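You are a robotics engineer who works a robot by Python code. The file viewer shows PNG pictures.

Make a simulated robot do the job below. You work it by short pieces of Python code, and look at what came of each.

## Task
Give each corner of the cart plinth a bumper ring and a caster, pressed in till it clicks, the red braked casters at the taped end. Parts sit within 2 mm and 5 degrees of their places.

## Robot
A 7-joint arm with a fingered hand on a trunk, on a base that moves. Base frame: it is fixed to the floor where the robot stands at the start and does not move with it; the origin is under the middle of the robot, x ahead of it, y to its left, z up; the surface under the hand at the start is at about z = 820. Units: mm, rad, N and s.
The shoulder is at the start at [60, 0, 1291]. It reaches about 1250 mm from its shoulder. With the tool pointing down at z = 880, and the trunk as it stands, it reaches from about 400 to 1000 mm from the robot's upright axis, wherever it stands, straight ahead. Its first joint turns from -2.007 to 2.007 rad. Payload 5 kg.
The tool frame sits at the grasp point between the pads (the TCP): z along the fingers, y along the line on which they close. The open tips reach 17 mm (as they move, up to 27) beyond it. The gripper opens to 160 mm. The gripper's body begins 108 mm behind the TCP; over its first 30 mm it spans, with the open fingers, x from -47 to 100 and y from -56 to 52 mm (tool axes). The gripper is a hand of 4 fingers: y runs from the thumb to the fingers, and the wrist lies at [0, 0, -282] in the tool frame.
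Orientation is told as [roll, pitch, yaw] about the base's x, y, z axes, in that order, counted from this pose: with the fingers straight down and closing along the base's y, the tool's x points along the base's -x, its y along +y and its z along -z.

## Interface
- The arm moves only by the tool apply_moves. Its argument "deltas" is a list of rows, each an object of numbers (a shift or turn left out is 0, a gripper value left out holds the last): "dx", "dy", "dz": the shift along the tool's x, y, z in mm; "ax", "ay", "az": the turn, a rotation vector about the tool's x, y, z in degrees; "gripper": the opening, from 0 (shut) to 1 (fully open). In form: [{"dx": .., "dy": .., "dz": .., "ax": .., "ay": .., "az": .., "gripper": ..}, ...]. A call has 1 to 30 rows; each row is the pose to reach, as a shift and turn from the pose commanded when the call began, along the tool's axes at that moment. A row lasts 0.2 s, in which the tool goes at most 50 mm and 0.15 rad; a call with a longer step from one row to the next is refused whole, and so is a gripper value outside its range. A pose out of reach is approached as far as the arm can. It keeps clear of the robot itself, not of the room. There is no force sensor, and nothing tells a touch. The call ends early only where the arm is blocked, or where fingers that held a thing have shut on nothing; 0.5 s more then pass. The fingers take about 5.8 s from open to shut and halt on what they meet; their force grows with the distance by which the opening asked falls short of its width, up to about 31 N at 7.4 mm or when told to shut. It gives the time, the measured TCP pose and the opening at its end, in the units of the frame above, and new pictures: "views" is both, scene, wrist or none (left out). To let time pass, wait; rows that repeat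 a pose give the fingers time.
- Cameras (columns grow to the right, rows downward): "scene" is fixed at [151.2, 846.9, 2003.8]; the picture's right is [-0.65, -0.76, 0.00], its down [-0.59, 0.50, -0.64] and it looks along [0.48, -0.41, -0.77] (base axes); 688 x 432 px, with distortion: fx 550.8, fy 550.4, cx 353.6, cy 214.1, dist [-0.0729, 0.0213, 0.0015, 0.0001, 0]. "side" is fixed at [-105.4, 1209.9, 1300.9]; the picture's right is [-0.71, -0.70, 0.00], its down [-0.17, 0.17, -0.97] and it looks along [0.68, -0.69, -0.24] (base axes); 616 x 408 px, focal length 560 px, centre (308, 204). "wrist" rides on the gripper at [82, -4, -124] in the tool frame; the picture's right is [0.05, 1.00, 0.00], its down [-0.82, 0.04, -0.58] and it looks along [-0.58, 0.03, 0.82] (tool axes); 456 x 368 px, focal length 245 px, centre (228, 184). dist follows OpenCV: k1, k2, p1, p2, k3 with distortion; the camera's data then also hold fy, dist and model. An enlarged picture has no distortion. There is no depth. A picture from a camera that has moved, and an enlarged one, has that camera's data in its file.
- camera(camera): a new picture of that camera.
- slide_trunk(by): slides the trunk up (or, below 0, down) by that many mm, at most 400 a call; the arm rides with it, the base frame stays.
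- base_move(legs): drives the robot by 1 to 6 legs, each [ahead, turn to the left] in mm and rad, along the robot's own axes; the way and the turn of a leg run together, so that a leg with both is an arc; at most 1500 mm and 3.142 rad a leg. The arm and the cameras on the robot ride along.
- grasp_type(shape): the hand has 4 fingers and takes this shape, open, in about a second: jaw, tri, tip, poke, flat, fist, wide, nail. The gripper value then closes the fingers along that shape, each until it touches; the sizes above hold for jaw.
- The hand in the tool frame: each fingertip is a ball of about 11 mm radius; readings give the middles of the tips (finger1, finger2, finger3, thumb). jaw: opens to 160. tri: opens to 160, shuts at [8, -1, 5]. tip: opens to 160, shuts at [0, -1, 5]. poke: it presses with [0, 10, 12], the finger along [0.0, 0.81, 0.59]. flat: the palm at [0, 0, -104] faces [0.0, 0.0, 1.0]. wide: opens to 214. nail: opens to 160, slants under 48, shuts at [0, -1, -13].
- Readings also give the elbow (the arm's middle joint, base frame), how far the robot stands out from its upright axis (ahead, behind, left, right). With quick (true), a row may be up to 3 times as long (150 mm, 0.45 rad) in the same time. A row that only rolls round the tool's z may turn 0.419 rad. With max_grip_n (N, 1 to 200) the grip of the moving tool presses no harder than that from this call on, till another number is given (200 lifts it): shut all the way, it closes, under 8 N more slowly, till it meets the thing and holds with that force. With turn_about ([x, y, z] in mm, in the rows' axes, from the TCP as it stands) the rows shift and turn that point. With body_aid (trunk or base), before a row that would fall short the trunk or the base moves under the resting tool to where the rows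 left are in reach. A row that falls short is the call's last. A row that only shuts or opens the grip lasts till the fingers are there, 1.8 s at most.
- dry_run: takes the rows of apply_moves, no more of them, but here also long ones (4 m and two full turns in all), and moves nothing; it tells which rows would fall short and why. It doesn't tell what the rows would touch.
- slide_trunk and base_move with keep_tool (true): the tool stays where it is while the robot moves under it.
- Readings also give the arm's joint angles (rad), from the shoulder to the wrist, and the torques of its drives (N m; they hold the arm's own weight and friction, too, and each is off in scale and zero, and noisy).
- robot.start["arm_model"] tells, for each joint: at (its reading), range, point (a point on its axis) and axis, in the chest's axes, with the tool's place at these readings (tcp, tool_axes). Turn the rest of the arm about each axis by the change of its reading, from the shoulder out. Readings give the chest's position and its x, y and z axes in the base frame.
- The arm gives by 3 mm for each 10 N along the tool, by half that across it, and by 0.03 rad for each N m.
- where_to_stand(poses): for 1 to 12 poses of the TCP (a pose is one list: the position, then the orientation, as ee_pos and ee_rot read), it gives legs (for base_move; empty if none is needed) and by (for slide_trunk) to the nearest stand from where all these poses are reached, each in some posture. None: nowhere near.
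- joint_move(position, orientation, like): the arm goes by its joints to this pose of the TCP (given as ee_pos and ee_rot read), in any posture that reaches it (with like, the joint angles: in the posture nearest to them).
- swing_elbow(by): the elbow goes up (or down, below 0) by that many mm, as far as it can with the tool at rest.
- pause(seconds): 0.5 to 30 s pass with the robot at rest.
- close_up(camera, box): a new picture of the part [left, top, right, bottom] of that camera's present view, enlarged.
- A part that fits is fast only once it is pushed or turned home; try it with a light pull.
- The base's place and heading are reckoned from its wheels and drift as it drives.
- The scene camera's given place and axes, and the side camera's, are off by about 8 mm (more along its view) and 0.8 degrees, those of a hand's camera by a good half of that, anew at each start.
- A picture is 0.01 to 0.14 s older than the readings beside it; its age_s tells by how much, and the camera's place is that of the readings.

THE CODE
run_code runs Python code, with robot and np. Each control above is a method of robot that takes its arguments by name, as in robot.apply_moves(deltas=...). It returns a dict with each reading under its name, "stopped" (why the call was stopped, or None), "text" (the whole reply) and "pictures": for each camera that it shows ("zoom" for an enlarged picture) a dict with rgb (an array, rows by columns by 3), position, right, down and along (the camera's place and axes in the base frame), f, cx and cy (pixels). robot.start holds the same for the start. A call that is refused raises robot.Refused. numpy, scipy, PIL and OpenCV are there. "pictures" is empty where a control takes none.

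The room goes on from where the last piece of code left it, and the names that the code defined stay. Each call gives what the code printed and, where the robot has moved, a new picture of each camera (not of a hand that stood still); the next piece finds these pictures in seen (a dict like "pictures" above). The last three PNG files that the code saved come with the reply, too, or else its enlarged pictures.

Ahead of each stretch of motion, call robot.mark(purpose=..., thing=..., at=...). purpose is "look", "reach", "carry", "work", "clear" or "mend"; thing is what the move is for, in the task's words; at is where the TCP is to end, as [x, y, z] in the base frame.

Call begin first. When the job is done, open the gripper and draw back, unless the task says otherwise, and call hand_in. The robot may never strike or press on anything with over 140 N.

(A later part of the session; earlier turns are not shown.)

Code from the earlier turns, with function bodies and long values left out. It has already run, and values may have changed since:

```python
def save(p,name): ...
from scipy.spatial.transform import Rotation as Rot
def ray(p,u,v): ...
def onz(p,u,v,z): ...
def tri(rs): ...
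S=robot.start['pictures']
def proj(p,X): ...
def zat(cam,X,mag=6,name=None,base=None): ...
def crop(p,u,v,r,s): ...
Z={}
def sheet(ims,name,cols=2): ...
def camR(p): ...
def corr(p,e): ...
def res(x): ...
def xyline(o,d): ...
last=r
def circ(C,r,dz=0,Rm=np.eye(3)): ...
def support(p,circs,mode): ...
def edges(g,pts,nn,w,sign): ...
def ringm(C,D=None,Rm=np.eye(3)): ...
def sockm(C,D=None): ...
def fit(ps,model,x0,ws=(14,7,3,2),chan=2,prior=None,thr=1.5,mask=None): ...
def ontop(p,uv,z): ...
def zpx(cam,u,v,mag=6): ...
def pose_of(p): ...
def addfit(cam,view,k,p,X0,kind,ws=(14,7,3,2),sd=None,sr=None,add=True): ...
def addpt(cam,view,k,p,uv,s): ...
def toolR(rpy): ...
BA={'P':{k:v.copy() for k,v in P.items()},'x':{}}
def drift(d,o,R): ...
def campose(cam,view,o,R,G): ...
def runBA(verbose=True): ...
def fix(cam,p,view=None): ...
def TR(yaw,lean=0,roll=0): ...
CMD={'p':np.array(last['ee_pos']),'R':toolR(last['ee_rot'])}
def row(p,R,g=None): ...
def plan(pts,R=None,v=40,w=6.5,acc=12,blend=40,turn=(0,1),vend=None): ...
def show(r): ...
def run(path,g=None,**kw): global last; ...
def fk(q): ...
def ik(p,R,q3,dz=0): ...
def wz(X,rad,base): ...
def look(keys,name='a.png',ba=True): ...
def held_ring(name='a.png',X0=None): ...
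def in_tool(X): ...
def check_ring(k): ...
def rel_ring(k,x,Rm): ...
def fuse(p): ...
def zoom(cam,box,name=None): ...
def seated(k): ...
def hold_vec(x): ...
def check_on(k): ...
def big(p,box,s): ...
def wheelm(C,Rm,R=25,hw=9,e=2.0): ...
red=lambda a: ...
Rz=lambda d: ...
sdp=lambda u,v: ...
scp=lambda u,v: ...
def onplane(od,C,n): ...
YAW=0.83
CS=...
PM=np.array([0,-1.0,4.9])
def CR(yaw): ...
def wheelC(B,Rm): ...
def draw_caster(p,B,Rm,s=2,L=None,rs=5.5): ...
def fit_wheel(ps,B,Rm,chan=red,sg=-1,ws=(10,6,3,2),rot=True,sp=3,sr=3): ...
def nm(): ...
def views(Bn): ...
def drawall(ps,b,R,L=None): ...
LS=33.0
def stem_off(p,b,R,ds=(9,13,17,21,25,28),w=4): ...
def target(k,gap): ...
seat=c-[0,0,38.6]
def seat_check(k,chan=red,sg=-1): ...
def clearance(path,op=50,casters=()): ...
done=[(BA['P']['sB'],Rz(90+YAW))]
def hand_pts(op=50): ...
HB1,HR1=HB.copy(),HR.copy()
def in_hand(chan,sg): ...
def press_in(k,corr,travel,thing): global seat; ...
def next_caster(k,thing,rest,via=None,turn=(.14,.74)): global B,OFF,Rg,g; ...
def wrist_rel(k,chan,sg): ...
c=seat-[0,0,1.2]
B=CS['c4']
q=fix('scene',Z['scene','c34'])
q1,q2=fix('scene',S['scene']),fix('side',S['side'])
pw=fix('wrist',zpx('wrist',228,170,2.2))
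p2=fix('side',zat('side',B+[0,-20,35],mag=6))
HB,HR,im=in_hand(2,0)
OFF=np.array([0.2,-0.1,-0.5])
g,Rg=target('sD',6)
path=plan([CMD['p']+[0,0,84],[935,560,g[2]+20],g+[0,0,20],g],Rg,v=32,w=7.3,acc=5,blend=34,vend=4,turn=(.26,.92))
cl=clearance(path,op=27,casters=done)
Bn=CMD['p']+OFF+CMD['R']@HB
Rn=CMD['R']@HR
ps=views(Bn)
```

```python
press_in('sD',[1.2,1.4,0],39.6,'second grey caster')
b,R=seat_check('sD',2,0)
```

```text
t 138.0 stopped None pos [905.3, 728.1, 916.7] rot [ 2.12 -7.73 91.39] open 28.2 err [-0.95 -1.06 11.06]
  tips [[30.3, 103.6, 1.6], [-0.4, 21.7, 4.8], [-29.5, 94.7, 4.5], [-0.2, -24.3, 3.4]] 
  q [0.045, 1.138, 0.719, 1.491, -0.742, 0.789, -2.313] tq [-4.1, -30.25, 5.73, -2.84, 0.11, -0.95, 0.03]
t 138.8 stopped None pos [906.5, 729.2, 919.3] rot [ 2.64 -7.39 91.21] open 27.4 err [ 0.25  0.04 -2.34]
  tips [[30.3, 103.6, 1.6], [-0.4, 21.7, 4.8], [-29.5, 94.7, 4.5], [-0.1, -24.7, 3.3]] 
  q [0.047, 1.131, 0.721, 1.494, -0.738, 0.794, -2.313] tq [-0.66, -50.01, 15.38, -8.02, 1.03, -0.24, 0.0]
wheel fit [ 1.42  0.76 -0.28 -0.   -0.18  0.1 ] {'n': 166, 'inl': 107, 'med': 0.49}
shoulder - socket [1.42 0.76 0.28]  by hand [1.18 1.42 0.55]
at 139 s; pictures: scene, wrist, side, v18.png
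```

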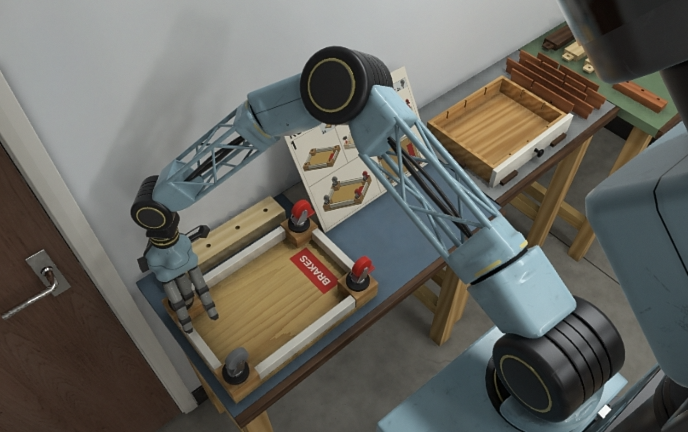

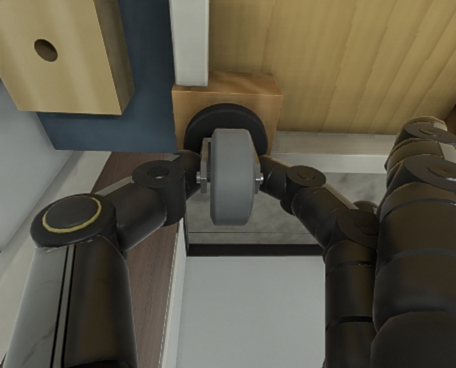

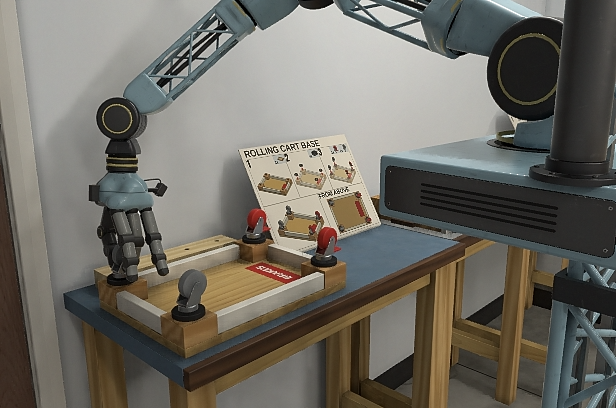

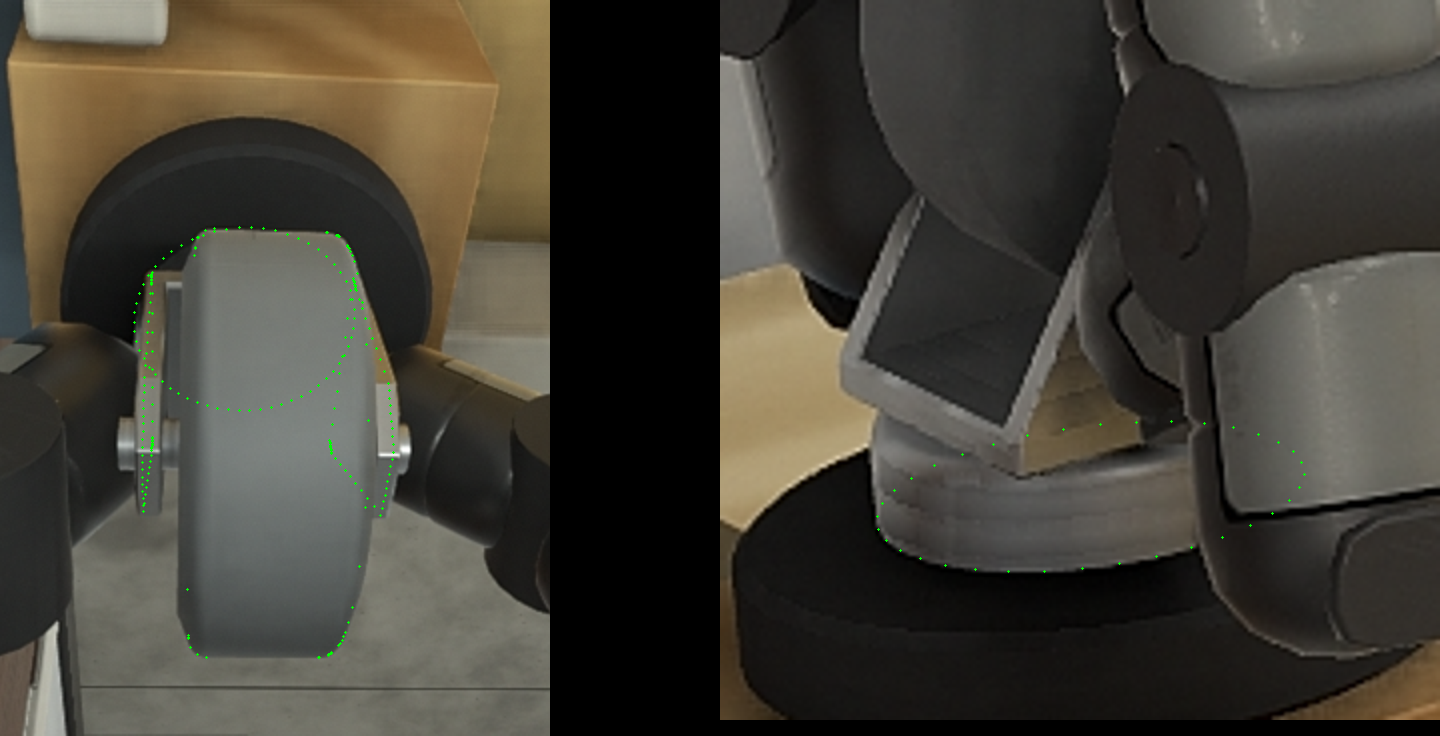

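```python
done.append((BA['P']['sD'],Rz(90+YAW)))
robot.mark(purpose='clear',thing='second grey caster',at=[850,770,1100])
c=seat+[0,0,0.2]
run([(c,CMD['R']),(c,CMD['R'])],g=[None,48])
assert last['opening']>42
path=plan([CMD['p']+[0,0,100],[850,770,1100]],v=30,acc=10,blend=28); print(len(path)); clearance(path,op=48,casters=done)
run(path,g=[None]*3+[80]*(len(path)-3))
ims=[];ims2=[]
for k,ch,sg in [('sA',red,-1),('sB',red,-1),('sC',2,0),('sD',2,0)]:
    s=BA['P'][k]; ps=[fix(c,zat(c,s+[0,0,25])) for c in ['side','scene']]
    print(k); b,R=fit_wheel(ps,s,Rz(90+YAW),chan=ch,sg=sg,ws=(5,3,2),sr=3)
    y,i,_=fit(ps,lambda y:ringm(y[:3],Rm=Rot.from_rotvec(np.radians([y[3],y[4],0])).as_matrix())[:1],np.r_[s-[0,0,1.2],0,0],ws=(5,3,2),chan=0); print('  ring',y[:3]-s,y[3:],i)
    ims.append(ps[0]['rgb'][:,130:490]); ims2.append(ps[1]['rgb'][:,160:520])
sheet(ims+ims2,nm(),4)
```

```text
t 140.7 stopped None pos [906.8, 729.4, 919.3] rot [ 2.52 -7.62 91.5 ] open 48.5 err [0.55 0.24 0.46]
  tips [[29.7, 121.4, -12.0], [0.0, 33.8, 5.9], [-29.6, 120.5, -11.0], [-0.5, -36.4, 3.9]] 
  q [0.047, 1.133, 0.721, 1.492, -0.738, 0.796, -2.318] tq [0.61, -44.4, 11.17, -8.11, -0.04, 0.05, -0.11]
10
clear: wall 83 sheet 291 casters 10
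t 143.2 stopped None pos [850.3, 769.5, 1098.6] rot [ 2.52 -7.62 91.5 ] open 78.1 err [ 0.3 -0.5 -1.4]
  tips [[30.1, 122.8, -13.0], [-0.3, 49.2, 5.6], [-29.9, 125.3, -14.7], [0.2, -51.4, 4.6]] 
  q [0.08, 0.871, 0.867, 1.613, -0.616, 0.941, -2.25] tq [1.3, -40.76, 11.02, -10.51, 0.16, 0.09, -0.09]
sA
wheel fit [ 1.39 -0.17 -0.7   0.27  0.03 -0.27] {'n': 155, 'inl': 98, 'med': 0.51}
  ring [ 0.83 -0.85 -1.22] [-0.02  0.09] {'n': 153, 'inl': 141, 'med': 0.22}
sB
wheel fit [ 1.   -0.46 -1.1   0.58  0.15  0.98] {'n': 157, 'inl': 143, 'med': 0.23}
  ring [ 0.24 -0.63 -1.3 ] [0.14 0.09] {'n': 162, 'inl': 154, 'med': 0.23}
sC
wheel fit [-0.28 -0.29 -0.97  0.47  0.78 -0.17] {'n': 161, 'inl': 122, 'med': 0.41}
  ring [-0.12 -0.33 -1.33] [0.09 0.09] {'n': 158, 'inl': 151, 'med': 0.25}
sD
wheel fit [-0.63  0.1  -0.95  0.28  1.13 -0.14] {'n': 122, 'inl': 101, 'med': 0.24}
  ring [ 0.25 -0.46 -1.35] [0.03 0.05] {'n': 148, 'inl': 131, 'med': 0.03}
at 143 s; pictures: scene, wrist, side, v19.png
```

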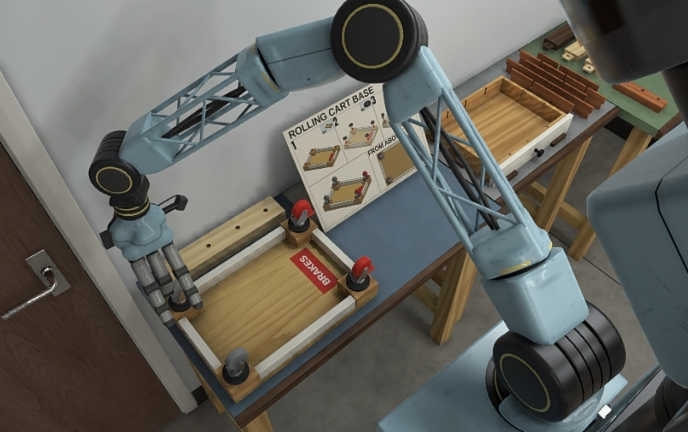

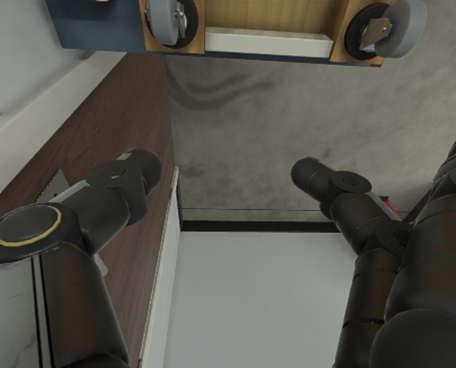

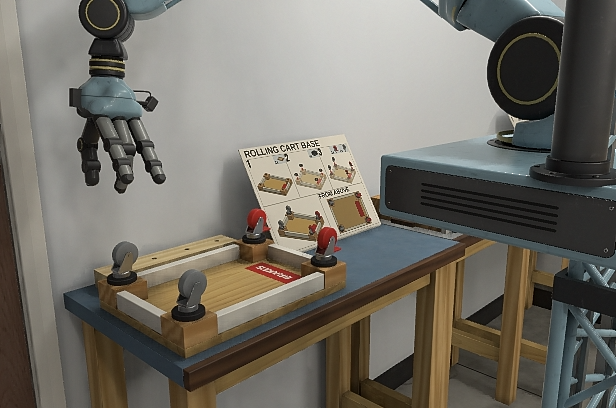

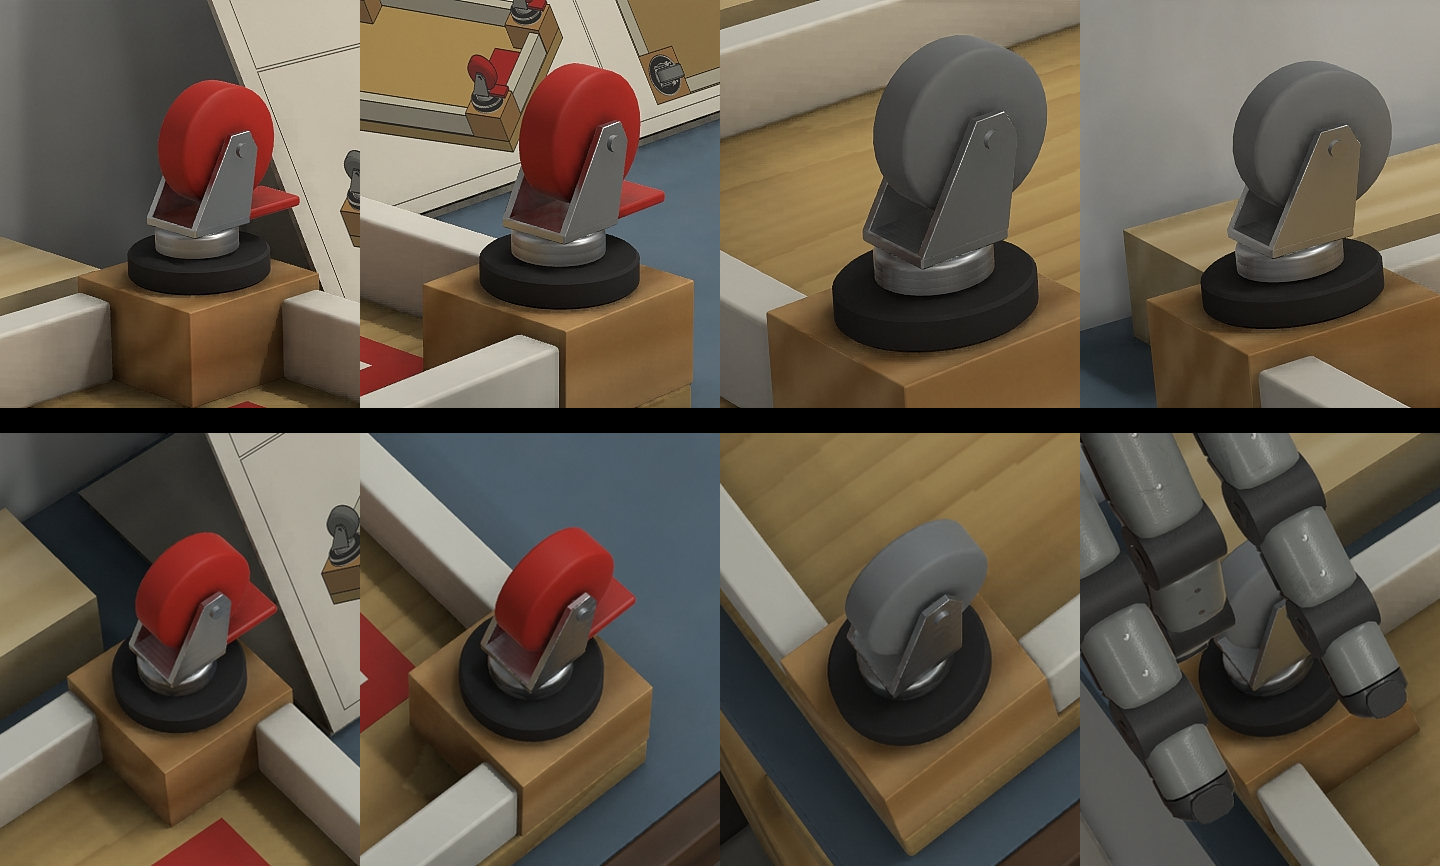

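Request:
hand_in()

```text
Handed in.
```

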